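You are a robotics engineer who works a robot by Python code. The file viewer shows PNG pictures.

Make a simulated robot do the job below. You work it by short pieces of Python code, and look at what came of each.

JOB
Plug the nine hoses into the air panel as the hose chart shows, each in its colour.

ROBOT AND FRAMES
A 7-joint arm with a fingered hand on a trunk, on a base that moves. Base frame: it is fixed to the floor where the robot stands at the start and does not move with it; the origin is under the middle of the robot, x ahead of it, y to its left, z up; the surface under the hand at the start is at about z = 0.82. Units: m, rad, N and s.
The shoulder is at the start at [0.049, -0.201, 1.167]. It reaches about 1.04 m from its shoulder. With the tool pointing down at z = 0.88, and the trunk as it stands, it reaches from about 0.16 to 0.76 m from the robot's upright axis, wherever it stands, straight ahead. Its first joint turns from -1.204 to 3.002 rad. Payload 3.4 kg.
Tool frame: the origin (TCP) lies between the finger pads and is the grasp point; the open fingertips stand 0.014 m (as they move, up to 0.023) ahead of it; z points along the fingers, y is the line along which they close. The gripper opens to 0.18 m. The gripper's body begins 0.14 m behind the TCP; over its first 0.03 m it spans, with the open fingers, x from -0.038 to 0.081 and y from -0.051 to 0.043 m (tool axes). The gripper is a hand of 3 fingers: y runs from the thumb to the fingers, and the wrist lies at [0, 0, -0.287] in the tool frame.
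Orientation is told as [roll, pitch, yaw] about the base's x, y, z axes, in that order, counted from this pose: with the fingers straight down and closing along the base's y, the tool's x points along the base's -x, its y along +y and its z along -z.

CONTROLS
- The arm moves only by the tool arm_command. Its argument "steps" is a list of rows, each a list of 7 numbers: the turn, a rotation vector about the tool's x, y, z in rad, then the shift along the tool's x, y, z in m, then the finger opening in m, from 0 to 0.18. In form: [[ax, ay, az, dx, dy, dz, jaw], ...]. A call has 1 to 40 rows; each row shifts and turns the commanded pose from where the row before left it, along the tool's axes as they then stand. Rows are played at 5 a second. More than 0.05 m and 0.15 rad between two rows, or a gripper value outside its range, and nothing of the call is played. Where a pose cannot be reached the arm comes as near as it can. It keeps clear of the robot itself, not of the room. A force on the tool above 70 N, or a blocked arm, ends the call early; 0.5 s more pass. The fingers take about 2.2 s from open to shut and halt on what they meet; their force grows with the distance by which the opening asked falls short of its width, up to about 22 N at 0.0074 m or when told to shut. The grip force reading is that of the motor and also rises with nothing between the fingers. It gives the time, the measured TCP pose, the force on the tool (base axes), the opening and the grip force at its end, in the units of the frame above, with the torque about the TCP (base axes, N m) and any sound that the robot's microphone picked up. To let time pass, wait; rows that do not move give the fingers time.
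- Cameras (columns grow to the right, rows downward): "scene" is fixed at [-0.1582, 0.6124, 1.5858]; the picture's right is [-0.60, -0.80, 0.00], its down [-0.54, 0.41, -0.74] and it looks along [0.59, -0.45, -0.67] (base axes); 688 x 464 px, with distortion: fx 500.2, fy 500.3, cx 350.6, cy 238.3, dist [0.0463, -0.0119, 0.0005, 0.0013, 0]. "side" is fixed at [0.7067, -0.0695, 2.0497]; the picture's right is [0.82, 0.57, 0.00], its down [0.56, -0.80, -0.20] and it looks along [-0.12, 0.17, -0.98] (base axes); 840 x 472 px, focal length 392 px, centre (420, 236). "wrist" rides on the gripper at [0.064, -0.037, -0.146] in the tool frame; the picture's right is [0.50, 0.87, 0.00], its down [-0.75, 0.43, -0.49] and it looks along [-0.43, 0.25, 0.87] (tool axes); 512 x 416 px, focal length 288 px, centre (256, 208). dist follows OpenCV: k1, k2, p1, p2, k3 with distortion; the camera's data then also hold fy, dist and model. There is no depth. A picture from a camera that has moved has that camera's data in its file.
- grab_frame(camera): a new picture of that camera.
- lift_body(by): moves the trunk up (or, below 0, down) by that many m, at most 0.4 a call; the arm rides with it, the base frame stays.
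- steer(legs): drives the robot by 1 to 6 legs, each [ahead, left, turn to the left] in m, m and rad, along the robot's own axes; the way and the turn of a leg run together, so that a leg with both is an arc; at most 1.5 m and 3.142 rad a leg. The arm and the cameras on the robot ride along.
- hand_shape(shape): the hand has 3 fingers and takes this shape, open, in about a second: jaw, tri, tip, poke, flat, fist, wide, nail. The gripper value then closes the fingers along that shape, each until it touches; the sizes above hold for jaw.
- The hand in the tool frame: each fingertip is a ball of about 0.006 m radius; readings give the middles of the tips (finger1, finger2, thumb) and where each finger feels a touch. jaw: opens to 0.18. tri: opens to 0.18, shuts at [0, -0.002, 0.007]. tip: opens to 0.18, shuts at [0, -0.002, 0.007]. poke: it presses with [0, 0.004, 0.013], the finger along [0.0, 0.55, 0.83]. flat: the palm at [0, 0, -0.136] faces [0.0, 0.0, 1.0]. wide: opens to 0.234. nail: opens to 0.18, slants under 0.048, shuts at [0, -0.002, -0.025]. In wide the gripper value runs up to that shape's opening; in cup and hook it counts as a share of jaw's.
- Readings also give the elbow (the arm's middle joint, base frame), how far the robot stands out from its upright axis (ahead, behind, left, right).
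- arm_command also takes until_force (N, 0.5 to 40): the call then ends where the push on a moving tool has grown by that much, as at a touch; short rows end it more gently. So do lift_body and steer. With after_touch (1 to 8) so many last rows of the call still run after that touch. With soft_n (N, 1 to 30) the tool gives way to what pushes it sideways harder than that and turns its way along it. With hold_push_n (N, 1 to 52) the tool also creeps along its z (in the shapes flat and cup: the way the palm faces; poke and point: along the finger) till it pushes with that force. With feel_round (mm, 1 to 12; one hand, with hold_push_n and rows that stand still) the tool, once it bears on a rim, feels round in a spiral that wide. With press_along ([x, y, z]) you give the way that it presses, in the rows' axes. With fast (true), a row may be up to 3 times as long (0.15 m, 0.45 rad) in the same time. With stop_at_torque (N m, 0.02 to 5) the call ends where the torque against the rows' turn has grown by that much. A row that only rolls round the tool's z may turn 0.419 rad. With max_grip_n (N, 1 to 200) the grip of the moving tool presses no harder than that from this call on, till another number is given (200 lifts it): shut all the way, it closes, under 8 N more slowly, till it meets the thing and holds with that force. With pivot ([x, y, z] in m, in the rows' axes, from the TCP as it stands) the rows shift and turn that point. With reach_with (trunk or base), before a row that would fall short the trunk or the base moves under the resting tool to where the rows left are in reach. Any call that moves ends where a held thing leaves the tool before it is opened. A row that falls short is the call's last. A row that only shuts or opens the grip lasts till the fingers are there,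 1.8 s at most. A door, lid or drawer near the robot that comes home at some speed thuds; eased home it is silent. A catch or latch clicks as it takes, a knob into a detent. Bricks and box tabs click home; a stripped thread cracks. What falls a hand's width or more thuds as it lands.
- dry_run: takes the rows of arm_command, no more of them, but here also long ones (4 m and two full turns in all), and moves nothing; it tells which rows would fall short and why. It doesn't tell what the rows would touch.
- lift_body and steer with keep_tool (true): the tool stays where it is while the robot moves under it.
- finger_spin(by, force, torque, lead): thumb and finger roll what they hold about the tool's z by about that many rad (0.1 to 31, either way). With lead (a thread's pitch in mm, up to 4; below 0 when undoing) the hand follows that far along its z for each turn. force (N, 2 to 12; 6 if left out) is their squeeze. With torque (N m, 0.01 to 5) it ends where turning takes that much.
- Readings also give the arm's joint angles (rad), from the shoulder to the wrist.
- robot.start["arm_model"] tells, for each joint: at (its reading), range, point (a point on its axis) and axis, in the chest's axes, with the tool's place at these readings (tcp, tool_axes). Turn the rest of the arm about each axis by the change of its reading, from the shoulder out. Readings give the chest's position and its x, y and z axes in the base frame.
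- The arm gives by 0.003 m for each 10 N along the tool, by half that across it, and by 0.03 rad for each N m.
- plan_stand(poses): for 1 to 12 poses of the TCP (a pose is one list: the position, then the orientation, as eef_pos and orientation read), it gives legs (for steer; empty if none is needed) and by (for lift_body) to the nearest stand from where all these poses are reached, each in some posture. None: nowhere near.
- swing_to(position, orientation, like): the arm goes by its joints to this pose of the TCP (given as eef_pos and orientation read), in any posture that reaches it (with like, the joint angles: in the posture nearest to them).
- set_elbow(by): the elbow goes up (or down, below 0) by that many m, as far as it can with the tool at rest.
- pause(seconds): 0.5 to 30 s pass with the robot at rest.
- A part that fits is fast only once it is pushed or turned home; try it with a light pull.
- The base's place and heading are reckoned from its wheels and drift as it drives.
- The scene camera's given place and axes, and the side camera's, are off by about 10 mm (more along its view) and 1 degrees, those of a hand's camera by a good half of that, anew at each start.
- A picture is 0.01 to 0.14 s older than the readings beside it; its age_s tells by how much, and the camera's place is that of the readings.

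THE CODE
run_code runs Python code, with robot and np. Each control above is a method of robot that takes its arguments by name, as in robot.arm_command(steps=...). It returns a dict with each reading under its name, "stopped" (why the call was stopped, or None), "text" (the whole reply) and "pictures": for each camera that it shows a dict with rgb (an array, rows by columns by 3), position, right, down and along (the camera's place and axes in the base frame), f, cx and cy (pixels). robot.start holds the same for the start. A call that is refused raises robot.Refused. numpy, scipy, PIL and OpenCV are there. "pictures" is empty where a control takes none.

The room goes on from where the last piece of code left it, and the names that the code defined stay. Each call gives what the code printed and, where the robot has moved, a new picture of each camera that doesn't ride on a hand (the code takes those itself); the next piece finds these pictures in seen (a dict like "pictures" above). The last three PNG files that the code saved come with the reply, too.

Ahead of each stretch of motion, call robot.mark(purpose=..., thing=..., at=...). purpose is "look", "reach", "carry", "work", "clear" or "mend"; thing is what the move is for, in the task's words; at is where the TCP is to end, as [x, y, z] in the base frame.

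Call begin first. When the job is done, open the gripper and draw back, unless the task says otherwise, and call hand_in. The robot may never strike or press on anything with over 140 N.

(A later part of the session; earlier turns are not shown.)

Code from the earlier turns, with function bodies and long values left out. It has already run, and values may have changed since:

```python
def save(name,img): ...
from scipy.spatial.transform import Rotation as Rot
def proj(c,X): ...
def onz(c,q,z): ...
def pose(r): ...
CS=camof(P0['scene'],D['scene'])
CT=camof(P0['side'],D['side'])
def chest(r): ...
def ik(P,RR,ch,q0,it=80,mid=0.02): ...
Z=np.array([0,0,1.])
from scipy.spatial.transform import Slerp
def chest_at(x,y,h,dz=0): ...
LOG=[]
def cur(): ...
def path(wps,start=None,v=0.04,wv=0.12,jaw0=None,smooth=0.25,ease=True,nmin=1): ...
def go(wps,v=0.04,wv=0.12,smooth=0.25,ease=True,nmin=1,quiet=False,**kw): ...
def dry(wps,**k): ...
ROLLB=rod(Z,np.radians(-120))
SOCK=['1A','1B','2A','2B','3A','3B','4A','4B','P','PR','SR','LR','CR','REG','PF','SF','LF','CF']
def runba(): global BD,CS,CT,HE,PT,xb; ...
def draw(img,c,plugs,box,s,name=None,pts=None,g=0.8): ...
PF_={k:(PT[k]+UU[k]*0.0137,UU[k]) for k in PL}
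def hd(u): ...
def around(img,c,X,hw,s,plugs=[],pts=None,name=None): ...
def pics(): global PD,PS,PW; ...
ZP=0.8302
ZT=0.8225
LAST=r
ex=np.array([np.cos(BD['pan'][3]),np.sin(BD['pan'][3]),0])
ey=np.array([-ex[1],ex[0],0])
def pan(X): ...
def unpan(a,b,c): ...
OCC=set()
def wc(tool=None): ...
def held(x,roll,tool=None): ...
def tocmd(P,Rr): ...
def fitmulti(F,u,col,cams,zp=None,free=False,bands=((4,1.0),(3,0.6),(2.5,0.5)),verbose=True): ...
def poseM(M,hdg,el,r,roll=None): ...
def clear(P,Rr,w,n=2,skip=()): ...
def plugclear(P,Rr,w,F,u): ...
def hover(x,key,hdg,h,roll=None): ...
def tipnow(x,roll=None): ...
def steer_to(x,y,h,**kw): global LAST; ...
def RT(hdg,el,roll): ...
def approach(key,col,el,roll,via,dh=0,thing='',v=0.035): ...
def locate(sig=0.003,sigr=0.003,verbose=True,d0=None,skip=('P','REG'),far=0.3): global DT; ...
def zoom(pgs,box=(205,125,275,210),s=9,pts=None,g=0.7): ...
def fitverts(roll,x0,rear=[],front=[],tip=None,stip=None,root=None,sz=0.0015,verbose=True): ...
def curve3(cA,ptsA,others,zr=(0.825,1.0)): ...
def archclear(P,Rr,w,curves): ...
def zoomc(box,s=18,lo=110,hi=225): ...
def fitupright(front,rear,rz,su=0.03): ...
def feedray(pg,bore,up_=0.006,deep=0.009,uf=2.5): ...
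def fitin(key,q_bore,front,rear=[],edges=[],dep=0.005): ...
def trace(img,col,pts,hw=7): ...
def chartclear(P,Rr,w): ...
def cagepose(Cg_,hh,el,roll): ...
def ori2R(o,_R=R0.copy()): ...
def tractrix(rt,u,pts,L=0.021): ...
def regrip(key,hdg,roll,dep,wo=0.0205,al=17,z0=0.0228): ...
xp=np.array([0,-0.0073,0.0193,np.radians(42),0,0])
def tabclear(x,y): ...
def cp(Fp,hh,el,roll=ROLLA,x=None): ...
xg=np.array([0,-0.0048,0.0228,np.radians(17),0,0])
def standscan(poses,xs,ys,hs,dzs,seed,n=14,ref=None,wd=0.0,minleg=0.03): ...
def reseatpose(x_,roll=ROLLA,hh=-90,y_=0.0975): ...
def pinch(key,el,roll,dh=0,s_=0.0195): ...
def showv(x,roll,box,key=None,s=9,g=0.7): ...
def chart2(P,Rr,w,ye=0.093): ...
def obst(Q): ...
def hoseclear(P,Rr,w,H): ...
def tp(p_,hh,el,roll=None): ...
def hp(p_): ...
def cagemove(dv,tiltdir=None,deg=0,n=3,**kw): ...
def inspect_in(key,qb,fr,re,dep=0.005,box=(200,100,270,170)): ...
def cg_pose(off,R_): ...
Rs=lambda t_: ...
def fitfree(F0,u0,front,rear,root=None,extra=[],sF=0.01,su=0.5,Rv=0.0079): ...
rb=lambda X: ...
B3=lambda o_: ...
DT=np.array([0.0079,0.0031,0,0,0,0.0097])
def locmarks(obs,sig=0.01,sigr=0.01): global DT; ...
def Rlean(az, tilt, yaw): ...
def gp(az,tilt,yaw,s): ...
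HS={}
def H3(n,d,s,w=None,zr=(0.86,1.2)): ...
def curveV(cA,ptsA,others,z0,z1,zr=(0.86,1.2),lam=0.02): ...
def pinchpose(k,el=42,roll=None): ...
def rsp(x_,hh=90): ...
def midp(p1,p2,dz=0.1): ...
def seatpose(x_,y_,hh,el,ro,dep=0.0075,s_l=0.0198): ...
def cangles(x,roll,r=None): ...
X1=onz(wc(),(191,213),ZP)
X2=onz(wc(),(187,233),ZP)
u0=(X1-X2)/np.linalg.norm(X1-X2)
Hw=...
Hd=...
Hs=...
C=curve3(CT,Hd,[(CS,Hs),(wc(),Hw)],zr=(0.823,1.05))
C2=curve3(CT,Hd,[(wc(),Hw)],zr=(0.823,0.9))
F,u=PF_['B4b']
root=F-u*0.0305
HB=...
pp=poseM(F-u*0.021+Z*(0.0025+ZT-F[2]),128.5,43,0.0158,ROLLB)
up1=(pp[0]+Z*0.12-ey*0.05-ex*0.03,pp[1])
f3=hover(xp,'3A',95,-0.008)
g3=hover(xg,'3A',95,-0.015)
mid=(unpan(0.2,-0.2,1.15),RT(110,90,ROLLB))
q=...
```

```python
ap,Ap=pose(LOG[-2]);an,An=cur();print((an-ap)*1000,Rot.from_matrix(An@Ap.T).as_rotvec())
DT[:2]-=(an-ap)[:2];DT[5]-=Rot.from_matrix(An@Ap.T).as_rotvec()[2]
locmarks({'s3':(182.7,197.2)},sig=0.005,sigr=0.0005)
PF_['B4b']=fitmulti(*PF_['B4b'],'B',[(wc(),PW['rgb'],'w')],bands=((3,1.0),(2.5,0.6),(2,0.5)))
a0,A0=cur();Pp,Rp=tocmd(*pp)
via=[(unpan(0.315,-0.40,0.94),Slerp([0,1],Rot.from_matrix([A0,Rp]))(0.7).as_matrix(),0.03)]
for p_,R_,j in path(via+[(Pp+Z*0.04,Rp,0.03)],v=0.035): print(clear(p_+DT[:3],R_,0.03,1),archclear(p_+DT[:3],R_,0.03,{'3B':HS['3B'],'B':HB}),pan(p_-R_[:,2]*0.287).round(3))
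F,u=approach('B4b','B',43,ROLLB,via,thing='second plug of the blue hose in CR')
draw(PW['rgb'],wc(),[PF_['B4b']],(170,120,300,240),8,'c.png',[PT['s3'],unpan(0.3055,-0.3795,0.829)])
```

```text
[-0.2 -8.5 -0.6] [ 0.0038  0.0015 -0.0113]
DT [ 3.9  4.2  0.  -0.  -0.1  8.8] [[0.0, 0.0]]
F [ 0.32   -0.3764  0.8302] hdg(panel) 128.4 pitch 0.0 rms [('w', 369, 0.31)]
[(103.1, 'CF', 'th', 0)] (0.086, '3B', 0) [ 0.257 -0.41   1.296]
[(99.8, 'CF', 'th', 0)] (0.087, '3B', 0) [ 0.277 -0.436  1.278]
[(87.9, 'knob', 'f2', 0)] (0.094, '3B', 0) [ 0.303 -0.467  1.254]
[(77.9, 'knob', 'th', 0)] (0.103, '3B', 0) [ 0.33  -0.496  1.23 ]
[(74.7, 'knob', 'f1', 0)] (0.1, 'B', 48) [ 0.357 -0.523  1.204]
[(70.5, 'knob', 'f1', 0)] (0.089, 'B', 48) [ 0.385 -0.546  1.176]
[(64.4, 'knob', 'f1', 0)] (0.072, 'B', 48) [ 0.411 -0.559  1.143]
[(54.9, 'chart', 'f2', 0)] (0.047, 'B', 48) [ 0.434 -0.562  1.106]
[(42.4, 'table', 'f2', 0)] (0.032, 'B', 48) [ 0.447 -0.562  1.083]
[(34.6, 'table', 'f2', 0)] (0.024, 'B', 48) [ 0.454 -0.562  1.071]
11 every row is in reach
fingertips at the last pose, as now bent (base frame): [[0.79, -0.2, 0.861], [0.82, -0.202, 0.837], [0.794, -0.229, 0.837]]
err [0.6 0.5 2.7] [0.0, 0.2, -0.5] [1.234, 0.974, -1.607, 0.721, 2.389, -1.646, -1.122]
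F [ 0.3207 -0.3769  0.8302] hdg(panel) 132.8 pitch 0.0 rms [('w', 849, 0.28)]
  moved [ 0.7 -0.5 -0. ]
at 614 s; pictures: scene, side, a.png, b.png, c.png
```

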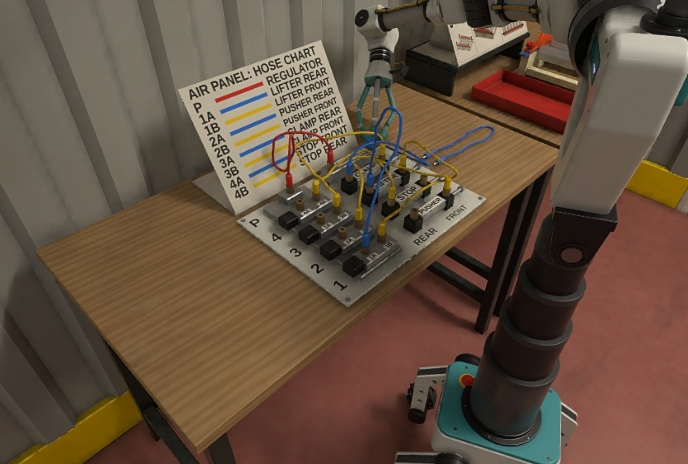

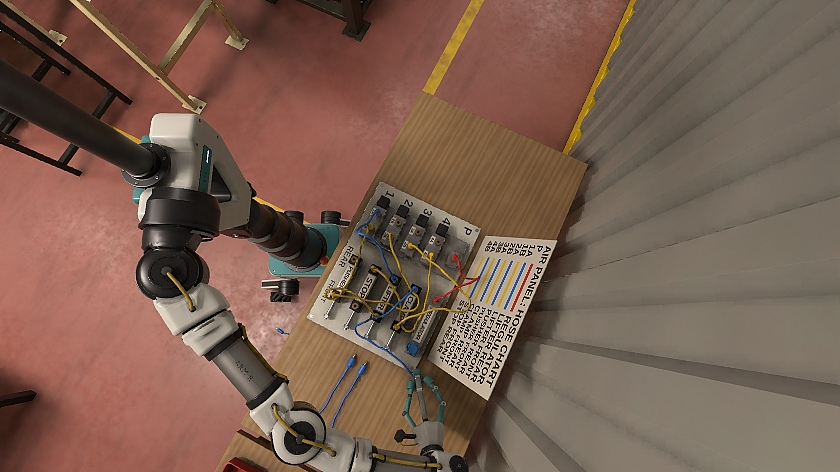

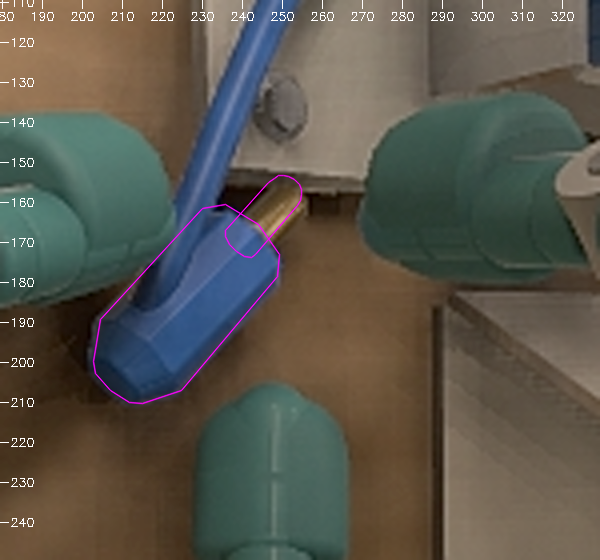

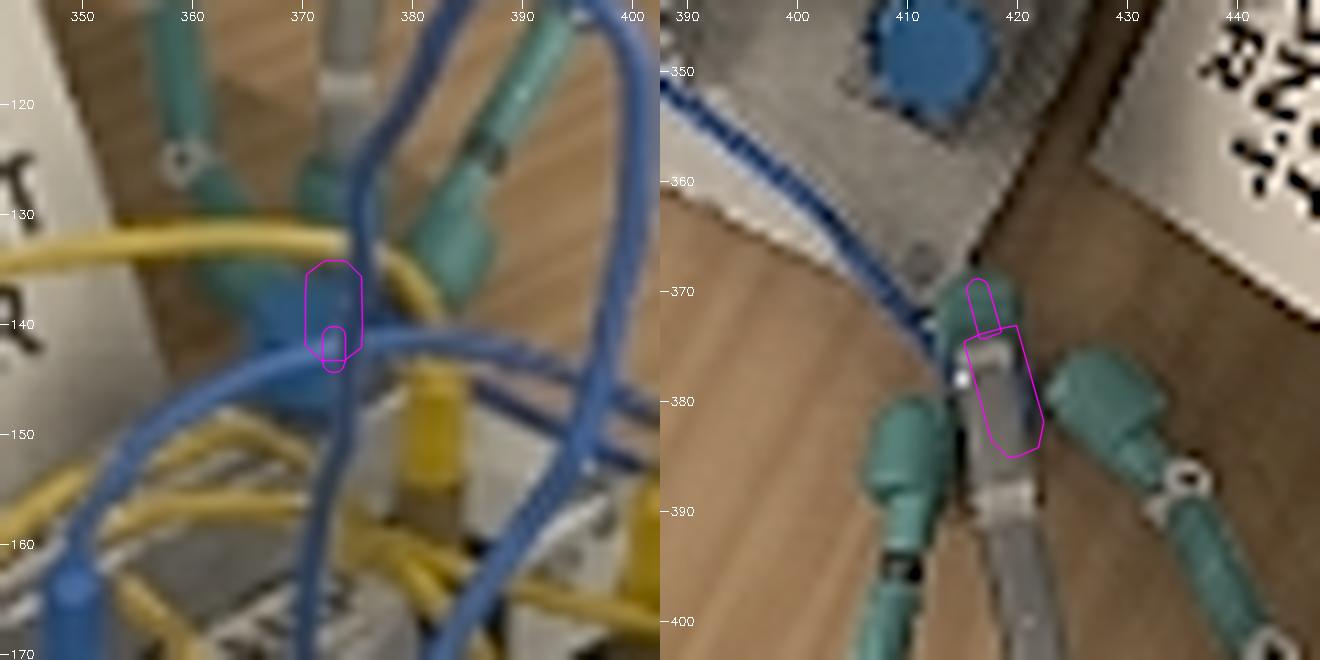

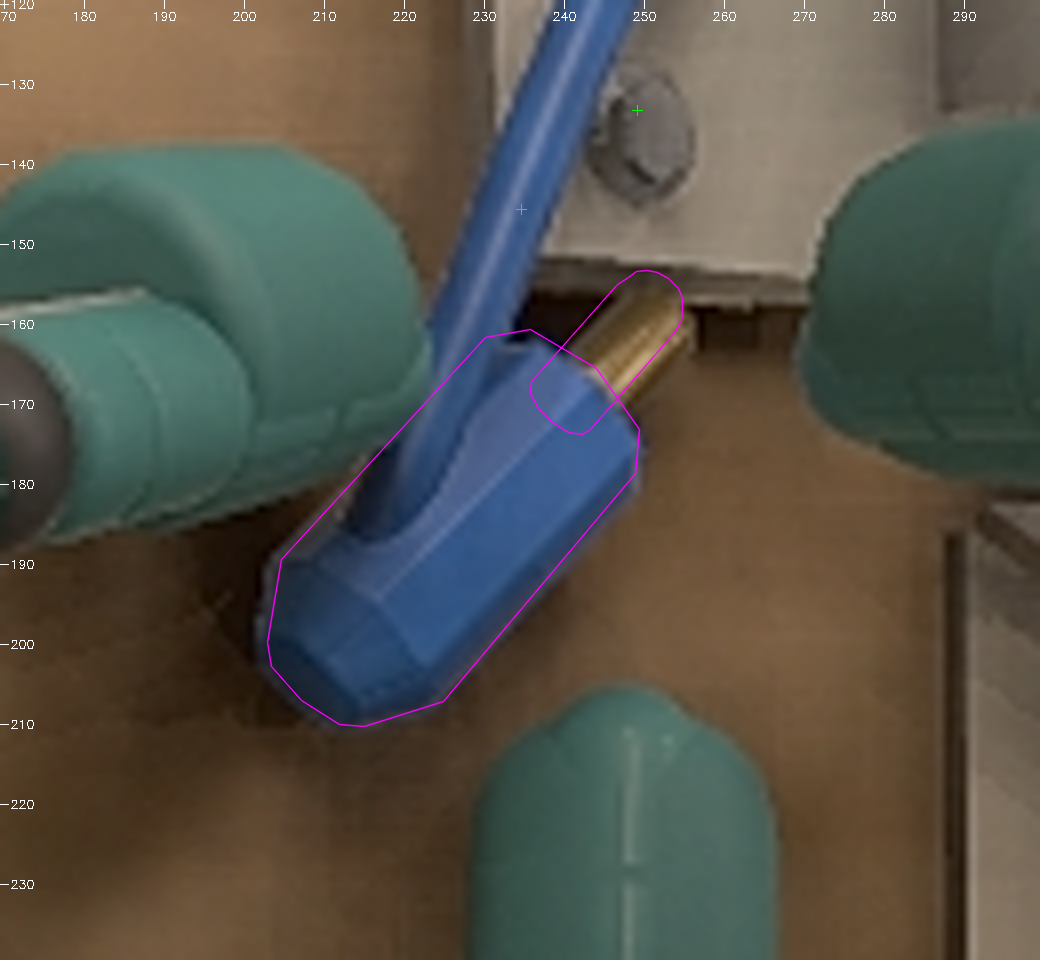

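```python
pgb=fitfree(F,u,front=[(235.8,162.2),(242.8,166.2),(249.3,173.5)],rear=[(209,188.5),(217,194.6),(222,203.2)],extra=[(wc(),0.0122,(251.7,160.3),0.7)],sF=0.003,su=0.2)
print(pan(pgb[0]).round(4),hd(pgb[1])-hd(ex),pgb[1][2])
# put it on the table along the camera's ray
c=wc();Mid=pgb[0]-pgb[1]*0.0125;k=(ZP-c['t'][2])/(Mid[2]-c['t'][2]);print('scale',k)
Fq=onz(c,proj(c,pgb[0]),ZP);Rq=onz(c,proj(c,pgb[0]-pgb[1]*0.025),ZP);uq=(Fq-Rq)/np.linalg.norm(Fq-Rq);print(pan(Fq).round(4),np.linalg.norm(Fq-Rq),hd(uq)-hd(ex))
draw(PW['rgb'],wc(),[pgb,(Fq,uq)],(170,120,300,240),8,'a.png')
Hq=curve3(wc(),[(222,178),(229,158),(236,140),(245,120)],[(CT,[(417,380),(413,376),(409,371),(403,364),(395,357)])],zr=(0.825,0.88));print(np.c_[pan(Hq[:,:3]),Hq[:,3]].round(4))
```

```text
cost 6.35 [[-0.3, -0.5], [1.5, 0.6], [-0.0, 1.3], [-0.9, 1.5], [-0.7, -0.4], [2.3, -2.0], [-0.3, -0.7]]
[ 0.3216 -0.3762  0.8296] 130.9 0.025584495708435004
scale 0.9939667922149765
[ 0.3216 -0.3766  0.8302] 0.025182694963629296 130.29999999999998
[[ 0.326  -0.3923  0.8335  0.0385]
 [ 0.3143 -0.3884  0.8355  0.0283]
 [ 0.3035 -0.3838  0.8365  0.0543]
 [ 0.2916 -0.3787  0.839   0.0519]]
at 614 s; pictures: a.png
```

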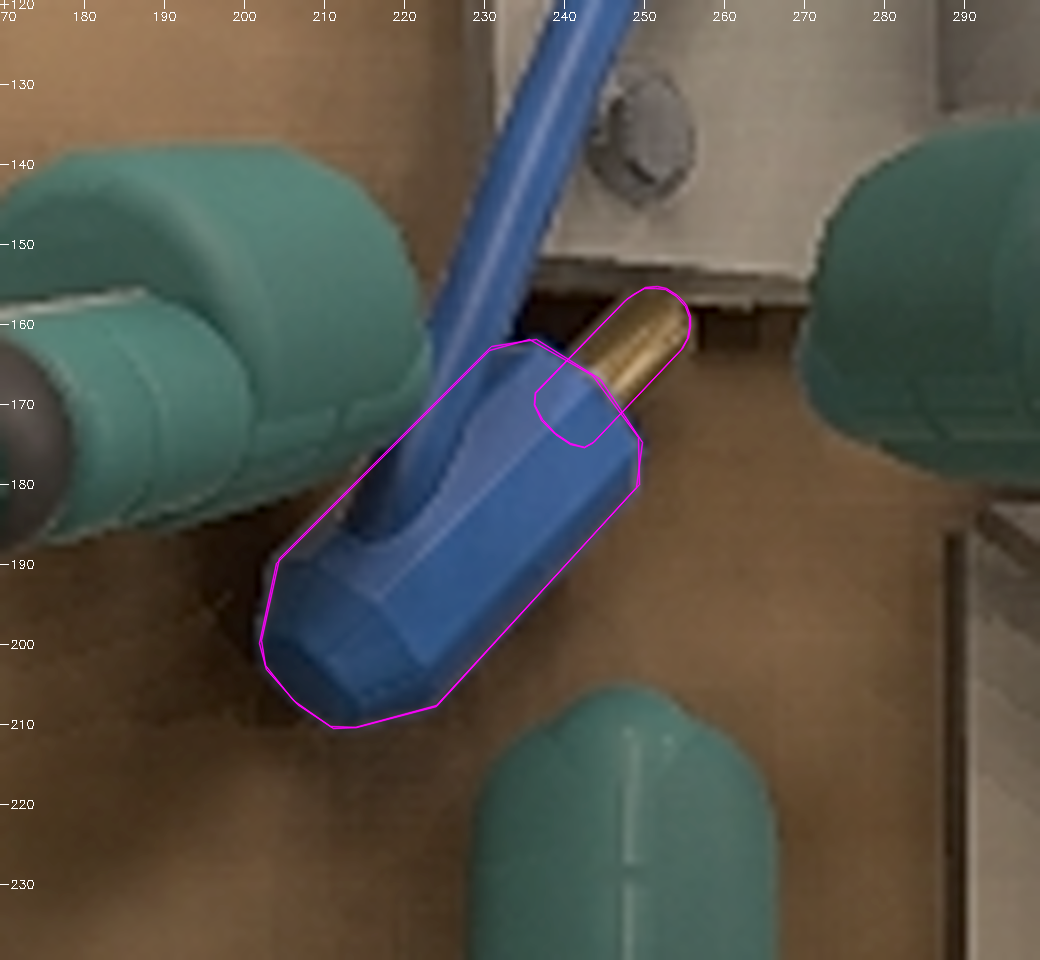

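```python
PF_['B4b']=(Fq,uq)
xh=pinch('B4b',43,ROLLB,s_=0.0205)
pics();zoom([held(xh,ROLLB)],box=(190,125,290,225),s=6)
assert LAST['gripper_width']>0.0125
a0,A0=cur();Pl=a0+Z*0.11-ex*0.055-ey*0.06
robot.mark(purpose='carry',thing='blue hose plug to socket 3A',at=[float(v) for v in tocmd(*hover(xp,'3A',95,0.01))[0]])
w=[(a0+Z*0.02-ey*0.012,A0,0.012),(Pl,RT(133,50,ROLLB),0.012)]
r=dry(w,v=0.022);assert 'every row' in r['text']
r=go(w,v=0.022);print([l for l in r['text'].split('\n') if 'touch' in l])
pics();draw(PW['rgb'],wc(),[held(xh,ROLLB)],(180,115,300,235),7,'b.png');save('c.png',PW['rgb'])
```

```text
down F [3.4, -0.8, 8.2]
  s [ 6.3 22.3 23.3] d [-13.5   3.7   2.1] lat [ 3.5 16.6 -8.4]
pinch 0.019 4.1 [0.2, -0.4, 4.7] ['touch: [[0.0082, 0.0052, 0.0123], [-0.0101, 0.0045, 0.0059], [-0.0031, -0.01, 0.0092]]']
  s [ 9.6 22.4 21.5] d [-9.6  3.3  3.4] lat [ 0.8 14.7 -9.9]
9 every row is in reach
fingertips at the last pose, as now bent (base frame): [[0.753, -0.276, 0.947], [0.772, -0.273, 0.936], [0.757, -0.292, 0.936]]
t 618.8 p [0.7637, -0.2841, 0.9441] o [0.395, 0.587, -0.032] F [0.0, -0.3, 0.7] T [-0.01, 0.02, 0.02] w 0.016 g 2.8 stop None
  q [1.218, 1.349, -1.354, 1.312, 2.173, -1.663, -0.89] tips [[0.0081, 0.0044, 0.0062], [-0.0119, 0.0094, 0.0068], [-0.0004, -0.0125, 0.0065]]
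  > touch: [[0.0043, 0.0024, 0.0094], [-0.0092, 0.0058, 0.0071], [-0.0026, -0.0083, 0.0061]]
  > joints allow a turn about the tool's z of: [4.014, -2.094]
  rows 9 err mm [-1.2  1.9 -1.2] rot [-0.002 -0.003 -0.003]
['touch: [[0.0043, 0.0024, 0.0094], [-0.0092, 0.0058, 0.0071], [-0.0026, -0.0083, 0.0061]]']
at 619 s; pictures: scene, side, a.png, b.png, c.png
```

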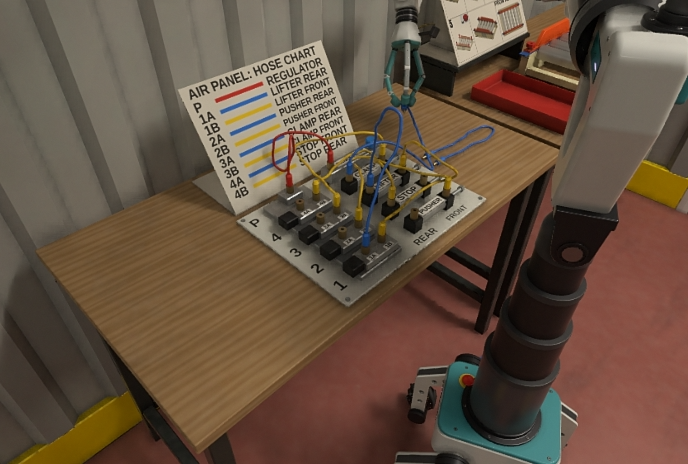

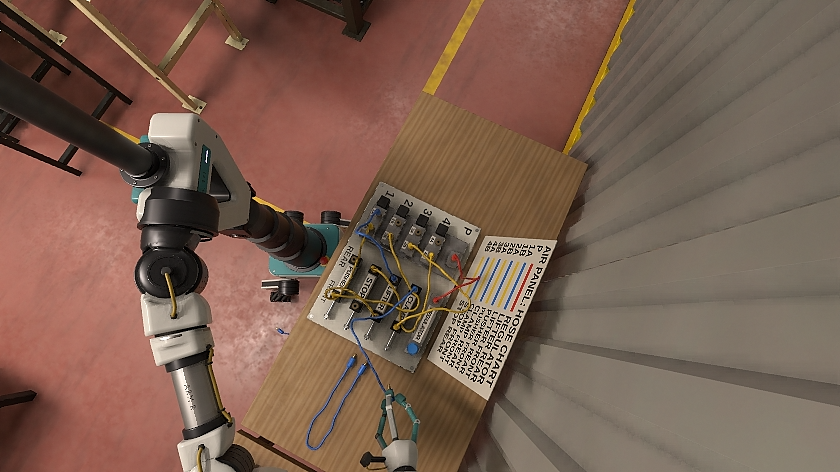

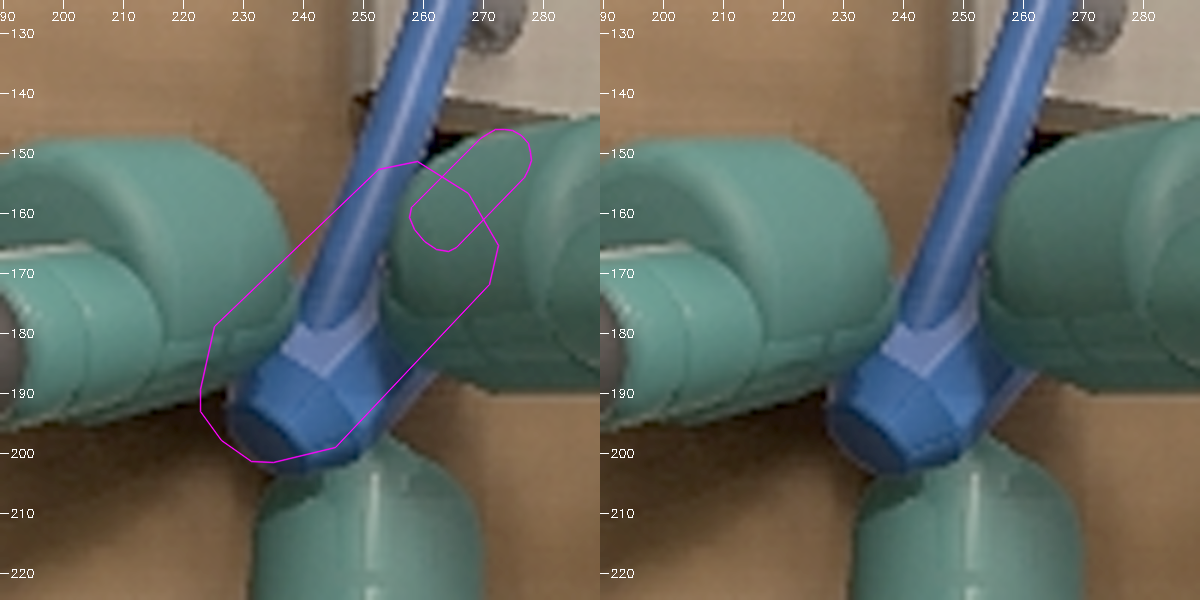

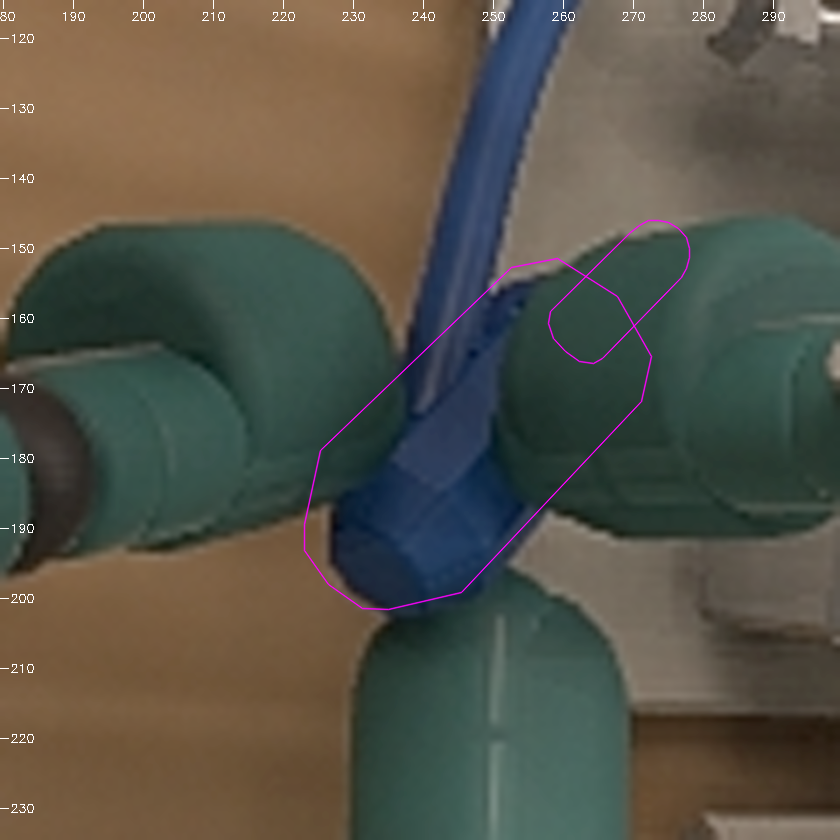

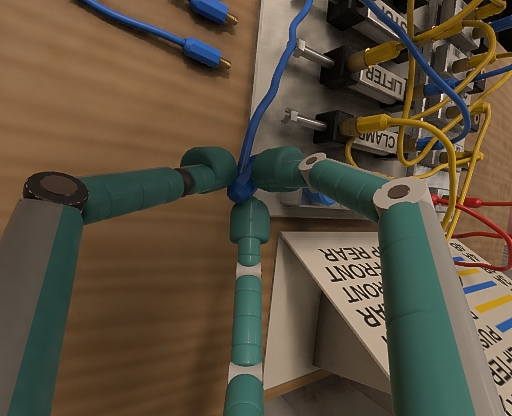

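```python
def armclear(pl,curves):
    ch=chest(LAST);q=np.array(LAST['joint angles']);D=np.vstack([np.vstack([np.linspace(a,b,5) for a,b in zip(C[:-1],C[1:])]) for C in curves]);o=[]
    for p_,R_,j in pl:
        q,e,m,el=ik(p_,R_,ch,q,it=30);wr=p_-R_[:,2]*0.287;S_=np.linspace(el,wr,15)
        o.append((round(float(m),2) if e<1e-3 else -1,round(float(np.linalg.norm(S_[:,None]-D[None],axis=2).min()-0.06),3)))
    return o
xh=fitverts(ROLLB,xp,rear=[(235.3,180.5),(242,185.5),(249.3,179.5)][:0],root=(233.5,195.5),sz=0.003,verbose=False) if False else xp.copy();xh[2]=0.021;xh[1]=-0.008
Ph,Rhv=tocmd(*hover(xh,'3A',95,0.016,ROLLB))
w=[(unpan(0.26,-0.42,1.09),RT(125,46,ROLLB),0.012),(unpan(0.22,-0.28,1.18),RT(112,58,ROLLB),0.012),(unpan(0.175,-0.08,1.16),RT(100,86,ROLLB),0.012),(unpan(0.145,0.005,1.02),RT(95,122,ROLLB),0.012),(Ph+Z*0.03,Rhv,0.012),(Ph,Rhv,0.012)]
r=dry(w,v=0.035,wv=0.1);pl=path(w,v=0.035,wv=0.1)
for (p_,R_,j),ac in zip(pl,armclear(pl,[HS['1A']])): print(pan(p_).round(3),clear(p_+DT[:3],R_,0.014,1),archclear(p_+DT[:3],R_,0.014,HS),ac)
```

```text
27 every row is in reach
fingertips at the last pose, as now bent (base frame): [[0.551, 0.152, 0.925], [0.567, 0.143, 0.934], [0.543, 0.137, 0.935]]
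[ 0.274 -0.451  0.959] [(119.8, 'knob', 'f2', 0)] (0.168, '3B', 0) (0.35, 0.47)
[ 0.272 -0.445  0.985] [(127.7, 'knob', 'f2', 0)] (0.167, '3B', 0) (0.34, 0.479)
[ 0.268 -0.438  1.017] [(143.9, 'knob', 'f2', 0)] (0.172, '3B', 0) (0.33, 0.488)
[ 0.264 -0.43   1.049] [(155.9, 'chart', 'f2', 11)] (0.182, '3B', 0) (0.3, 0.497)
[ 0.261 -0.422  1.081] [(166.7, 'chart', 'f2', 11)] (0.196, '3B', 24) (0.28, 0.502)
[ 0.254 -0.4    1.103] [(173.3, 'chart', 'f2', 10)] (0.196, '3B', 24) (0.32, 0.495)
[ 0.246 -0.372  1.121] [(183.1, 'chart', 'f2', 10)] (0.193, '3B', 24) (0.37, 0.48)
[ 0.239 -0.345  1.138] [(198.8, 'chart', 'f2', 9)] (0.192, '3B', 24) (0.41, 0.463)
[ 0.231 -0.318  1.156] [(219.1, 'chart', 'f2', 8)] (0.197, '3B', 24) (0.45, 0.445)
[ 0.223 -0.29   1.173] [(241.0, 'CF', 'th', 0)] (0.206, '3B', 24) (0.49, 0.429)
[ 0.215 -0.26   1.178] [(246.0, 'CF', 'th', 0)] (0.194, '1A', 0) (0.48, 0.403)
[ 0.208 -0.227  1.175] [(246.2, 'CF', 'th', 0)] (0.169, '1A', 0) (0.43, 0.371)
[ 0.201 -0.195  1.171] [(240.8, 'CR', 'f2', 0)] (0.148, '1A', 0) (0.39, 0.344)
[ 0.194 -0.162  1.168] [(236.6, 'CR', 'f2', 0)] (0.128, '1A', 48) (0.38, 0.32)
[ 0.186 -0.13   1.165] [(234.9, 'CR', 'f2', 0)] (0.113, '1A', 48) (0.39, 0.301)
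[ 0.179 -0.097  1.162] [(234.2, '4B', 'f2', 0)] (0.102, '1A', 54) (0.43, 0.289)
[ 0.173 -0.074  1.15 ] [(220.9, '4B', 'f2', 0)] (0.092, '1A', 56) (0.47, 0.276)
[ 0.168 -0.061  1.129] [(199.8, '4B', 'f1', 0)] (0.082, '1A', 56) (0.51, 0.259)
[ 0.164 -0.048  1.108] [(177.9, '3B', 'f1', 0)] (0.077, '1A', 56) (0.57, 0.243)
[ 0.159 -0.036  1.087] [(156.7, '3B', 'f1', 0)] (0.077, '1A', 56) (0.54, 0.23)
[ 0.155 -0.023  1.066] [(136.7, '3B', 'f1', 0)] (0.084, '1A', 57) (0.5, 0.218)
[ 0.15  -0.01   1.045] [(118.7, '3B', 'f1', 0)] (0.097, '1A', 58) (0.44, 0.205)
[0.146 0.002 1.023] [(103.2, '3B', 'f1', 0)] (0.103, '3B', 24) (0.36, 0.189)
[0.139 0.005 0.996] [(80.2, '3B', 'f1', 0)] (0.082, '3B', 24) (0.29, 0.165)
[0.132 0.004 0.966] [(56.6, '3B', 'th', 0)] (0.061, '3B', 48) (0.22, 0.137)
[0.131 0.004 0.946] [(42.2, '3A', 'f1', 0)] (0.049, '3B', 48) (0.22, 0.122)
[0.131 0.004 0.936] [(32.3, '3A', 'f1', 0)] (0.044, '3B', 48) (0.22, 0.114)
at 619 s; pictures: scene, side
```

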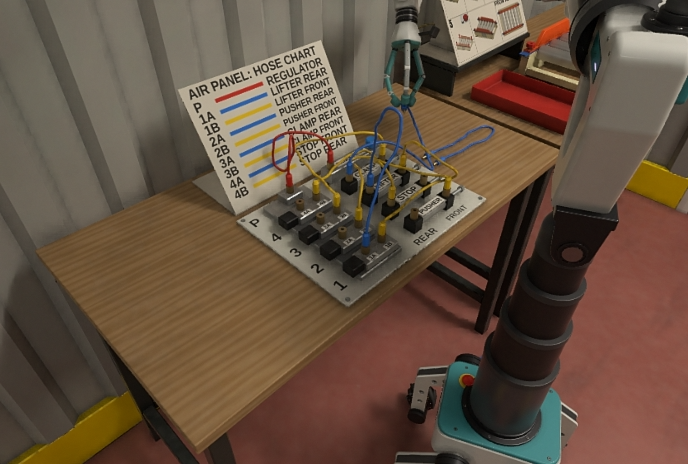

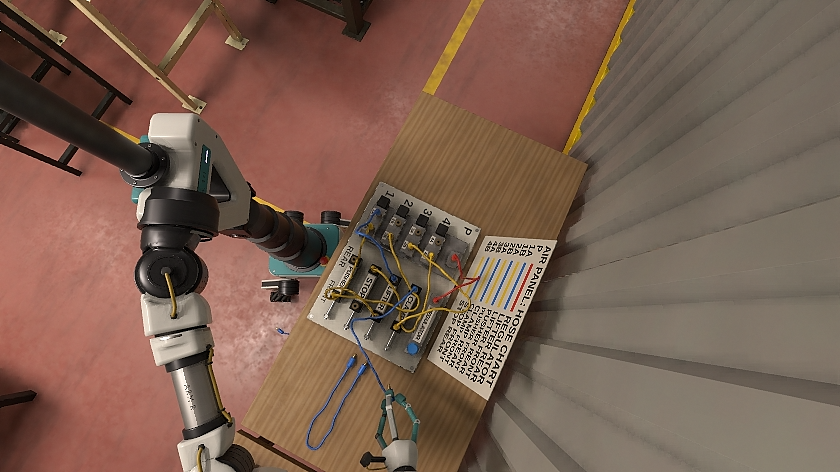

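```python
r=go(w[:3],v=0.035,wv=0.1);print([l for l in r['text'].split('\n') if 'touch' in l])
pics();draw(PW['rgb'],wc(),[held(xh,ROLLB)],(180,115,300,235),7,'a.png');save('b.png',PW['rgb'])
```

```text
t 622.9 p [0.6079, 0.0718, 1.1602] o [0.034, 0.063, -0.724] F [1.1, -0.2, 0.0] T [0.01, 0.0, 0.02] w 0.016 g 3.1 stop None
  q [1.686, 0.77, -1.278, 2.096, 1.819, -1.78, 1.115] tips [[0.0081, 0.0044, 0.0062], [-0.011, 0.0093, 0.0074], [-0.0003, -0.0129, 0.0056]]
  > touch: [-, [-0.0094, 0.0054, 0.0069], [-0.0018, -0.0075, 0.0065]]
  > joints allow a turn about the tool's z of: [1.92, -4.014]
  rows 18 err mm [-0.9 -0.2  0.2] rot [0.001 0.003 0.001]
['touch: [-, [-0.0094, 0.0054, 0.0069], [-0.0018, -0.0075, 0.0065]]']
at 624 s; pictures: scene, side, a.png, b.png
```

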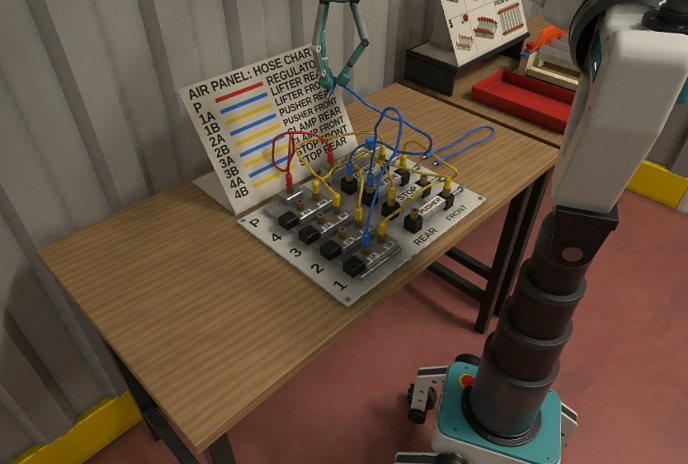

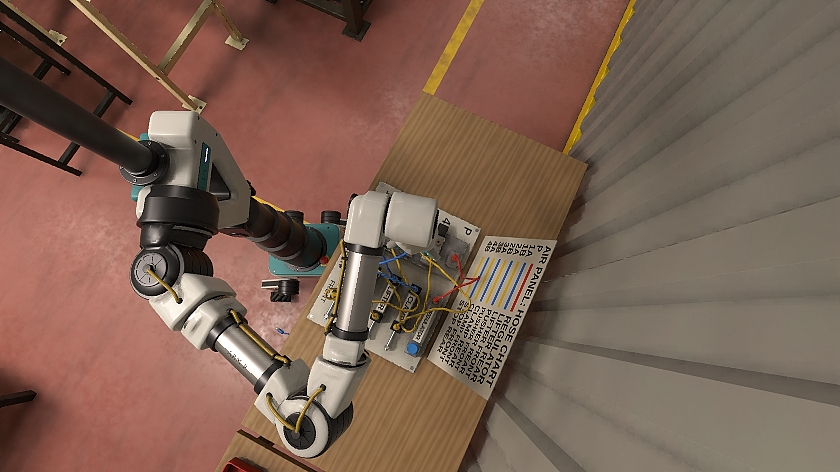

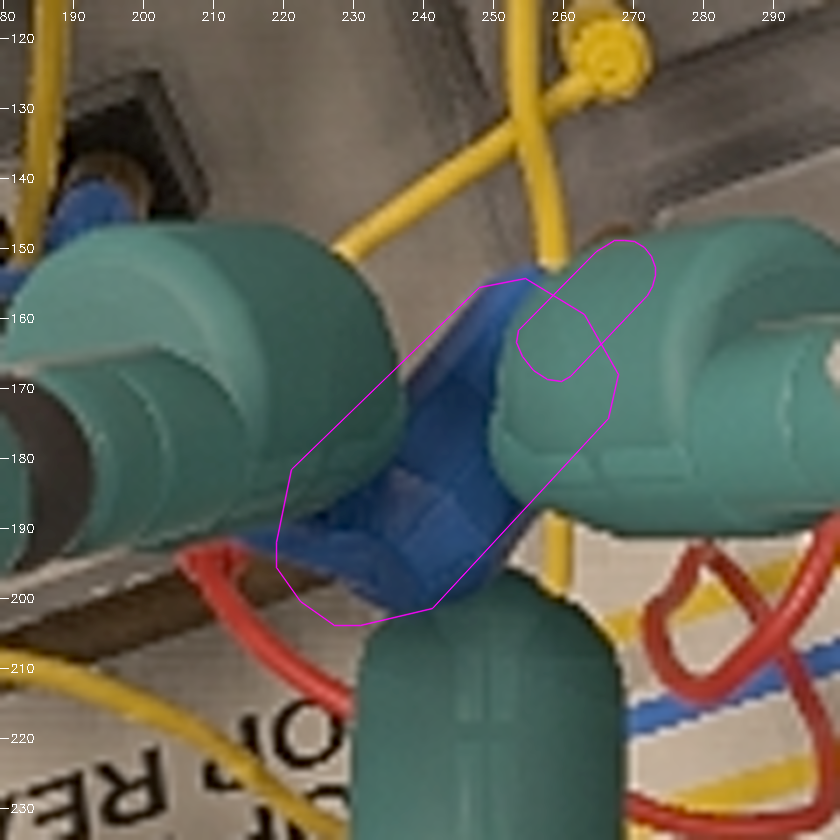

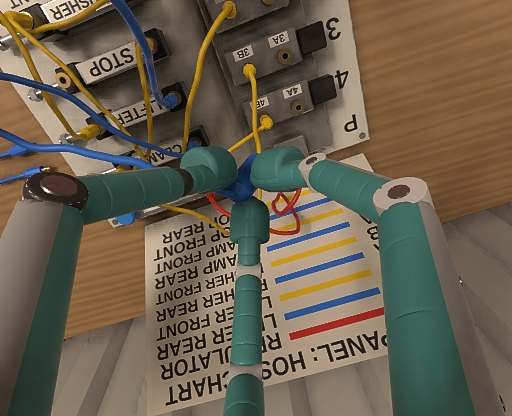

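```python
xh=np.array([0,-0.0075,0.023,np.radians(36),0,0])
Ph,Rhv=tocmd(*hover(xh,'3A',90,0.016,ROLLB))
w=[(unpan(0.148,0.003,1.02),RT(92,118,ROLLB),0.012),(Ph+Z*0.03,Rhv,0.012),(Ph,Rhv,0.012)]
r=dry(w,v=0.035,wv=0.1);assert 'every row' in r['text']
r=go(w,v=0.035,wv=0.1);print([l for l in r['text'].split('\n') if 'touch' in l])
pics();locate(sig=0.005,sigr=0.005)
showv(xh,ROLLB,(210,125,290,215),'3A',s=7);zoomc((222,142,272,210),s=12,lo=30,hi=170);draw(PW['rgb'],wc(),[],(0,0,512,416),2,'c.png',[PT[k] for k in SOCK if k not in OCC])
```

```text
11 every row is in reach
fingertips at the last pose, as now bent (base frame): [[0.553, 0.152, 0.927], [0.568, 0.142, 0.935], [0.544, 0.138, 0.936]]
t 627.1 p [0.5538, 0.1492, 0.9379] o [-0.347, -0.535, -0.81] F [-0.4, -0.5, 1.1] T [-0.03, -0.01, 0.0] w 0.016 g 3.1 stop None
  q [1.712, -0.007, -2.033, 1.468, 1.923, -1.737, 1.307] tips [[0.0081, 0.0044, 0.0062], [-0.011, 0.0093, 0.0074], [-0.0003, -0.0129, 0.0056]]
  > touch: [-, [-0.0094, 0.0048, 0.0073], [-0.002, -0.0081, 0.0068]]
  > joints allow a turn about the tool's z of: [1.92, -4.363]
  rows 11 err mm [ 0.2  0.7 -0.6] rot [ 0.    -0.002  0.004]
['touch: [-, [-0.0094, 0.0048, 0.0073], [-0.002, -0.0081, 0.0068]]']
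DT [-1.4 -0.6 -0.  -0.   0.   8.5] {'4A': 0.0}
at 627 s; pictures: scene, side, a.png, b.png, c.png
```

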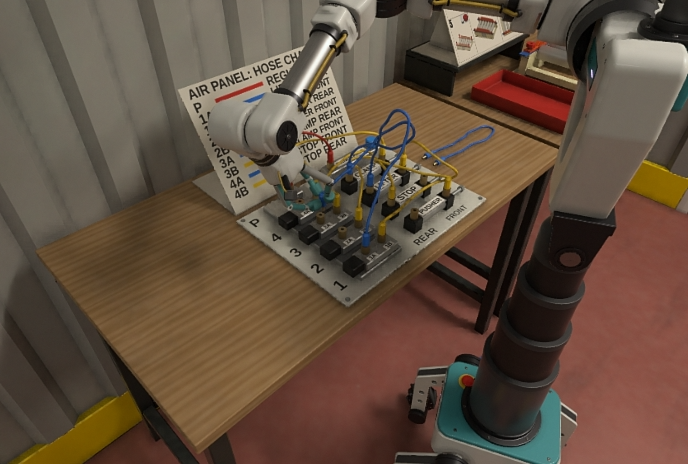

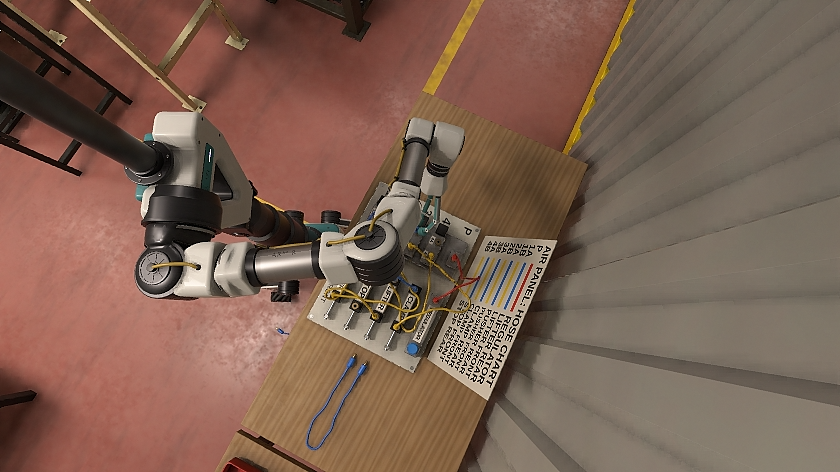

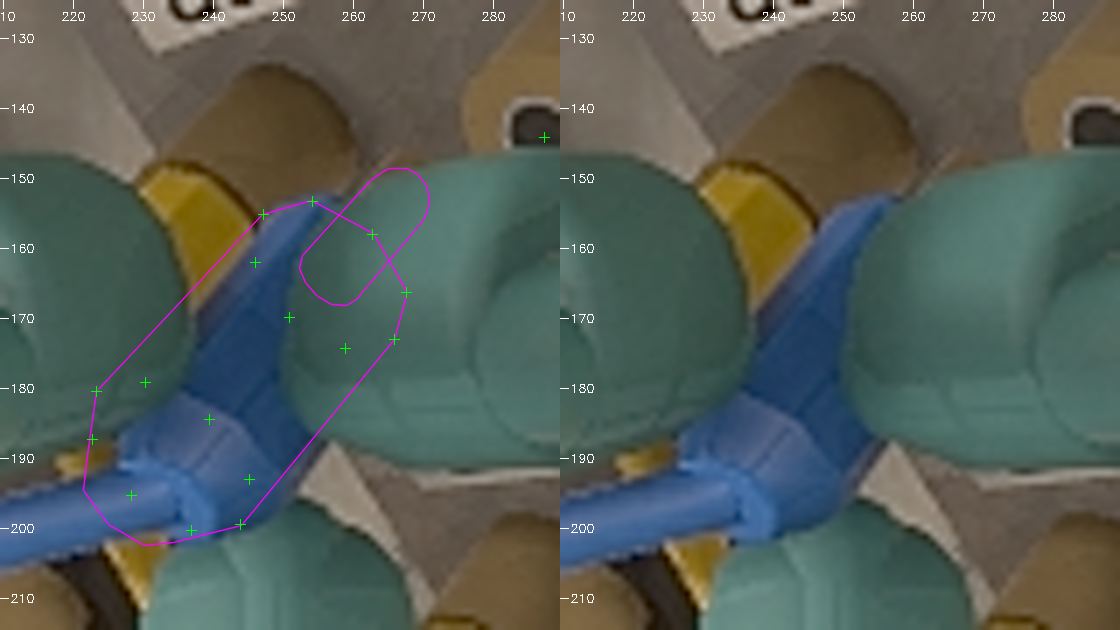

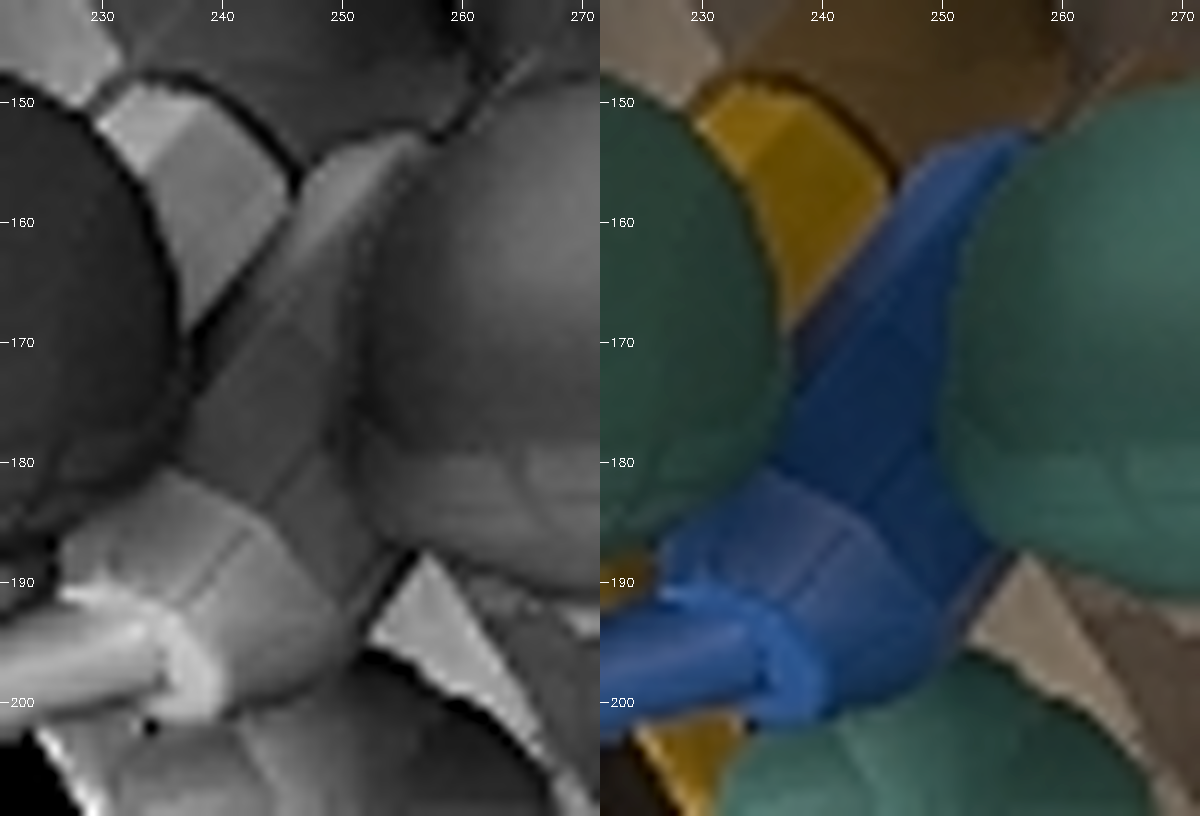

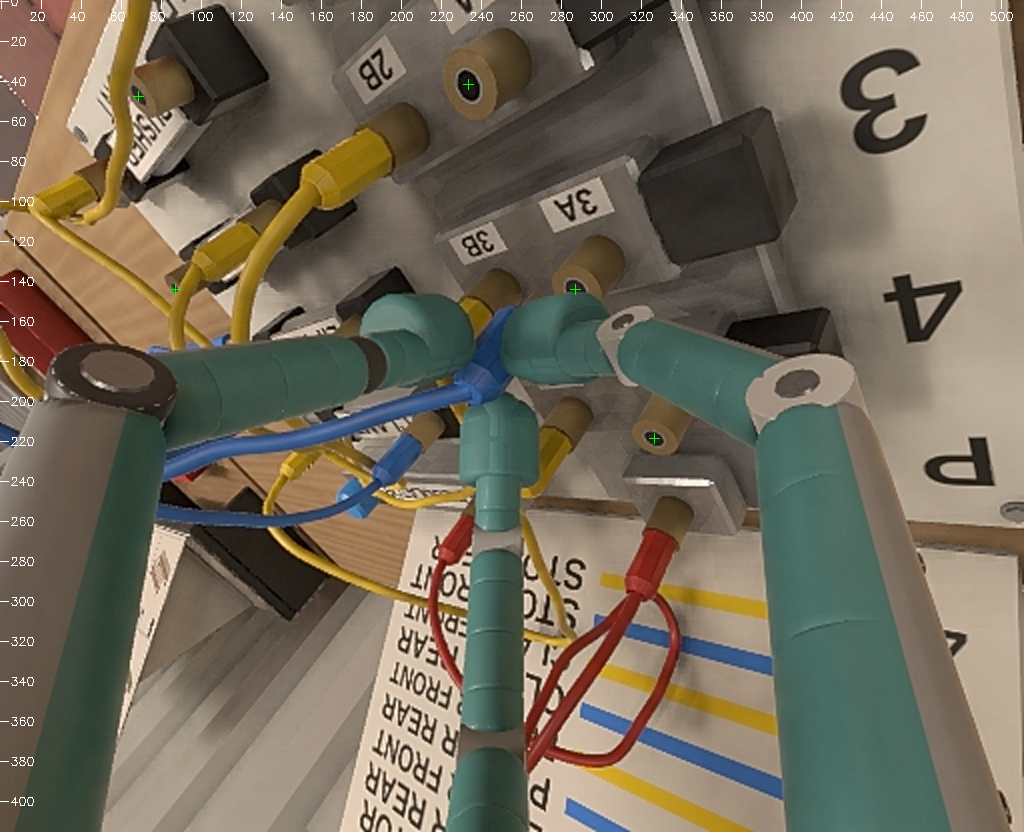

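```python
locmarks({'4A':tuple(proj(wc(),PT['4A'])),'3A':(286.5,144.0),'2A':(233.7,42.8)},sig=0.003,sigr=0.005)
xh=fitverts(ROLLB,xh,rear=[(235,180.7),(243,185),(249.3,192.5)],front=[(249,154.5),(255.5,152.2)],root=(233.5,195.5),sz=0.003)
showv(xh,ROLLB,(210,125,300,215),'3A',s=7);cangles(xh,ROLLB)
print('tip off',(1000*(pan(tipnow(xh))-pan(PT['3A']))).round(1),held(xh,ROLLB)[1])
save('b.png',np.hstack([around(PS['rgb'],CS,tipnow(xh),18,18,[held(xh,ROLLB)],[PT['3A']]),around(PS['rgb'],CS,tipnow(xh),18,18,[],None)]))
draw(PW['rgb'],wc(),[],(215,25,255,65),14,'c.png',[PT['2A']])
```

```text
DT [-1.8 -0.1  0.4 -0.   0.1  6.9] [[-0.2, -0.1], [0.6, 0.3], [-0.2, -0.1]]
x [ 0.4 -8.9 24.8] [35.9 -4.  -2.3] tip(tool) [15.6  8.3 36.9] res [[-1.8, -0.8, 0.6, -0.3, 0.5, 0.4], [-0.1, -0.2, 0.2, 0.1], [], [], [-0.6, 1.9], [0.0, 0.3, 1.9]] stations [14.8 23.  23.8]
angles [351.  95. 264.] gaps [170.  87. 103.] stations [14.8 23.  23.8]
tip off [-6.6 -2.7 13.6] [-0.0674 -0.0115 -0.9977]
at 627 s; pictures: a.png, b.png, c.png
```

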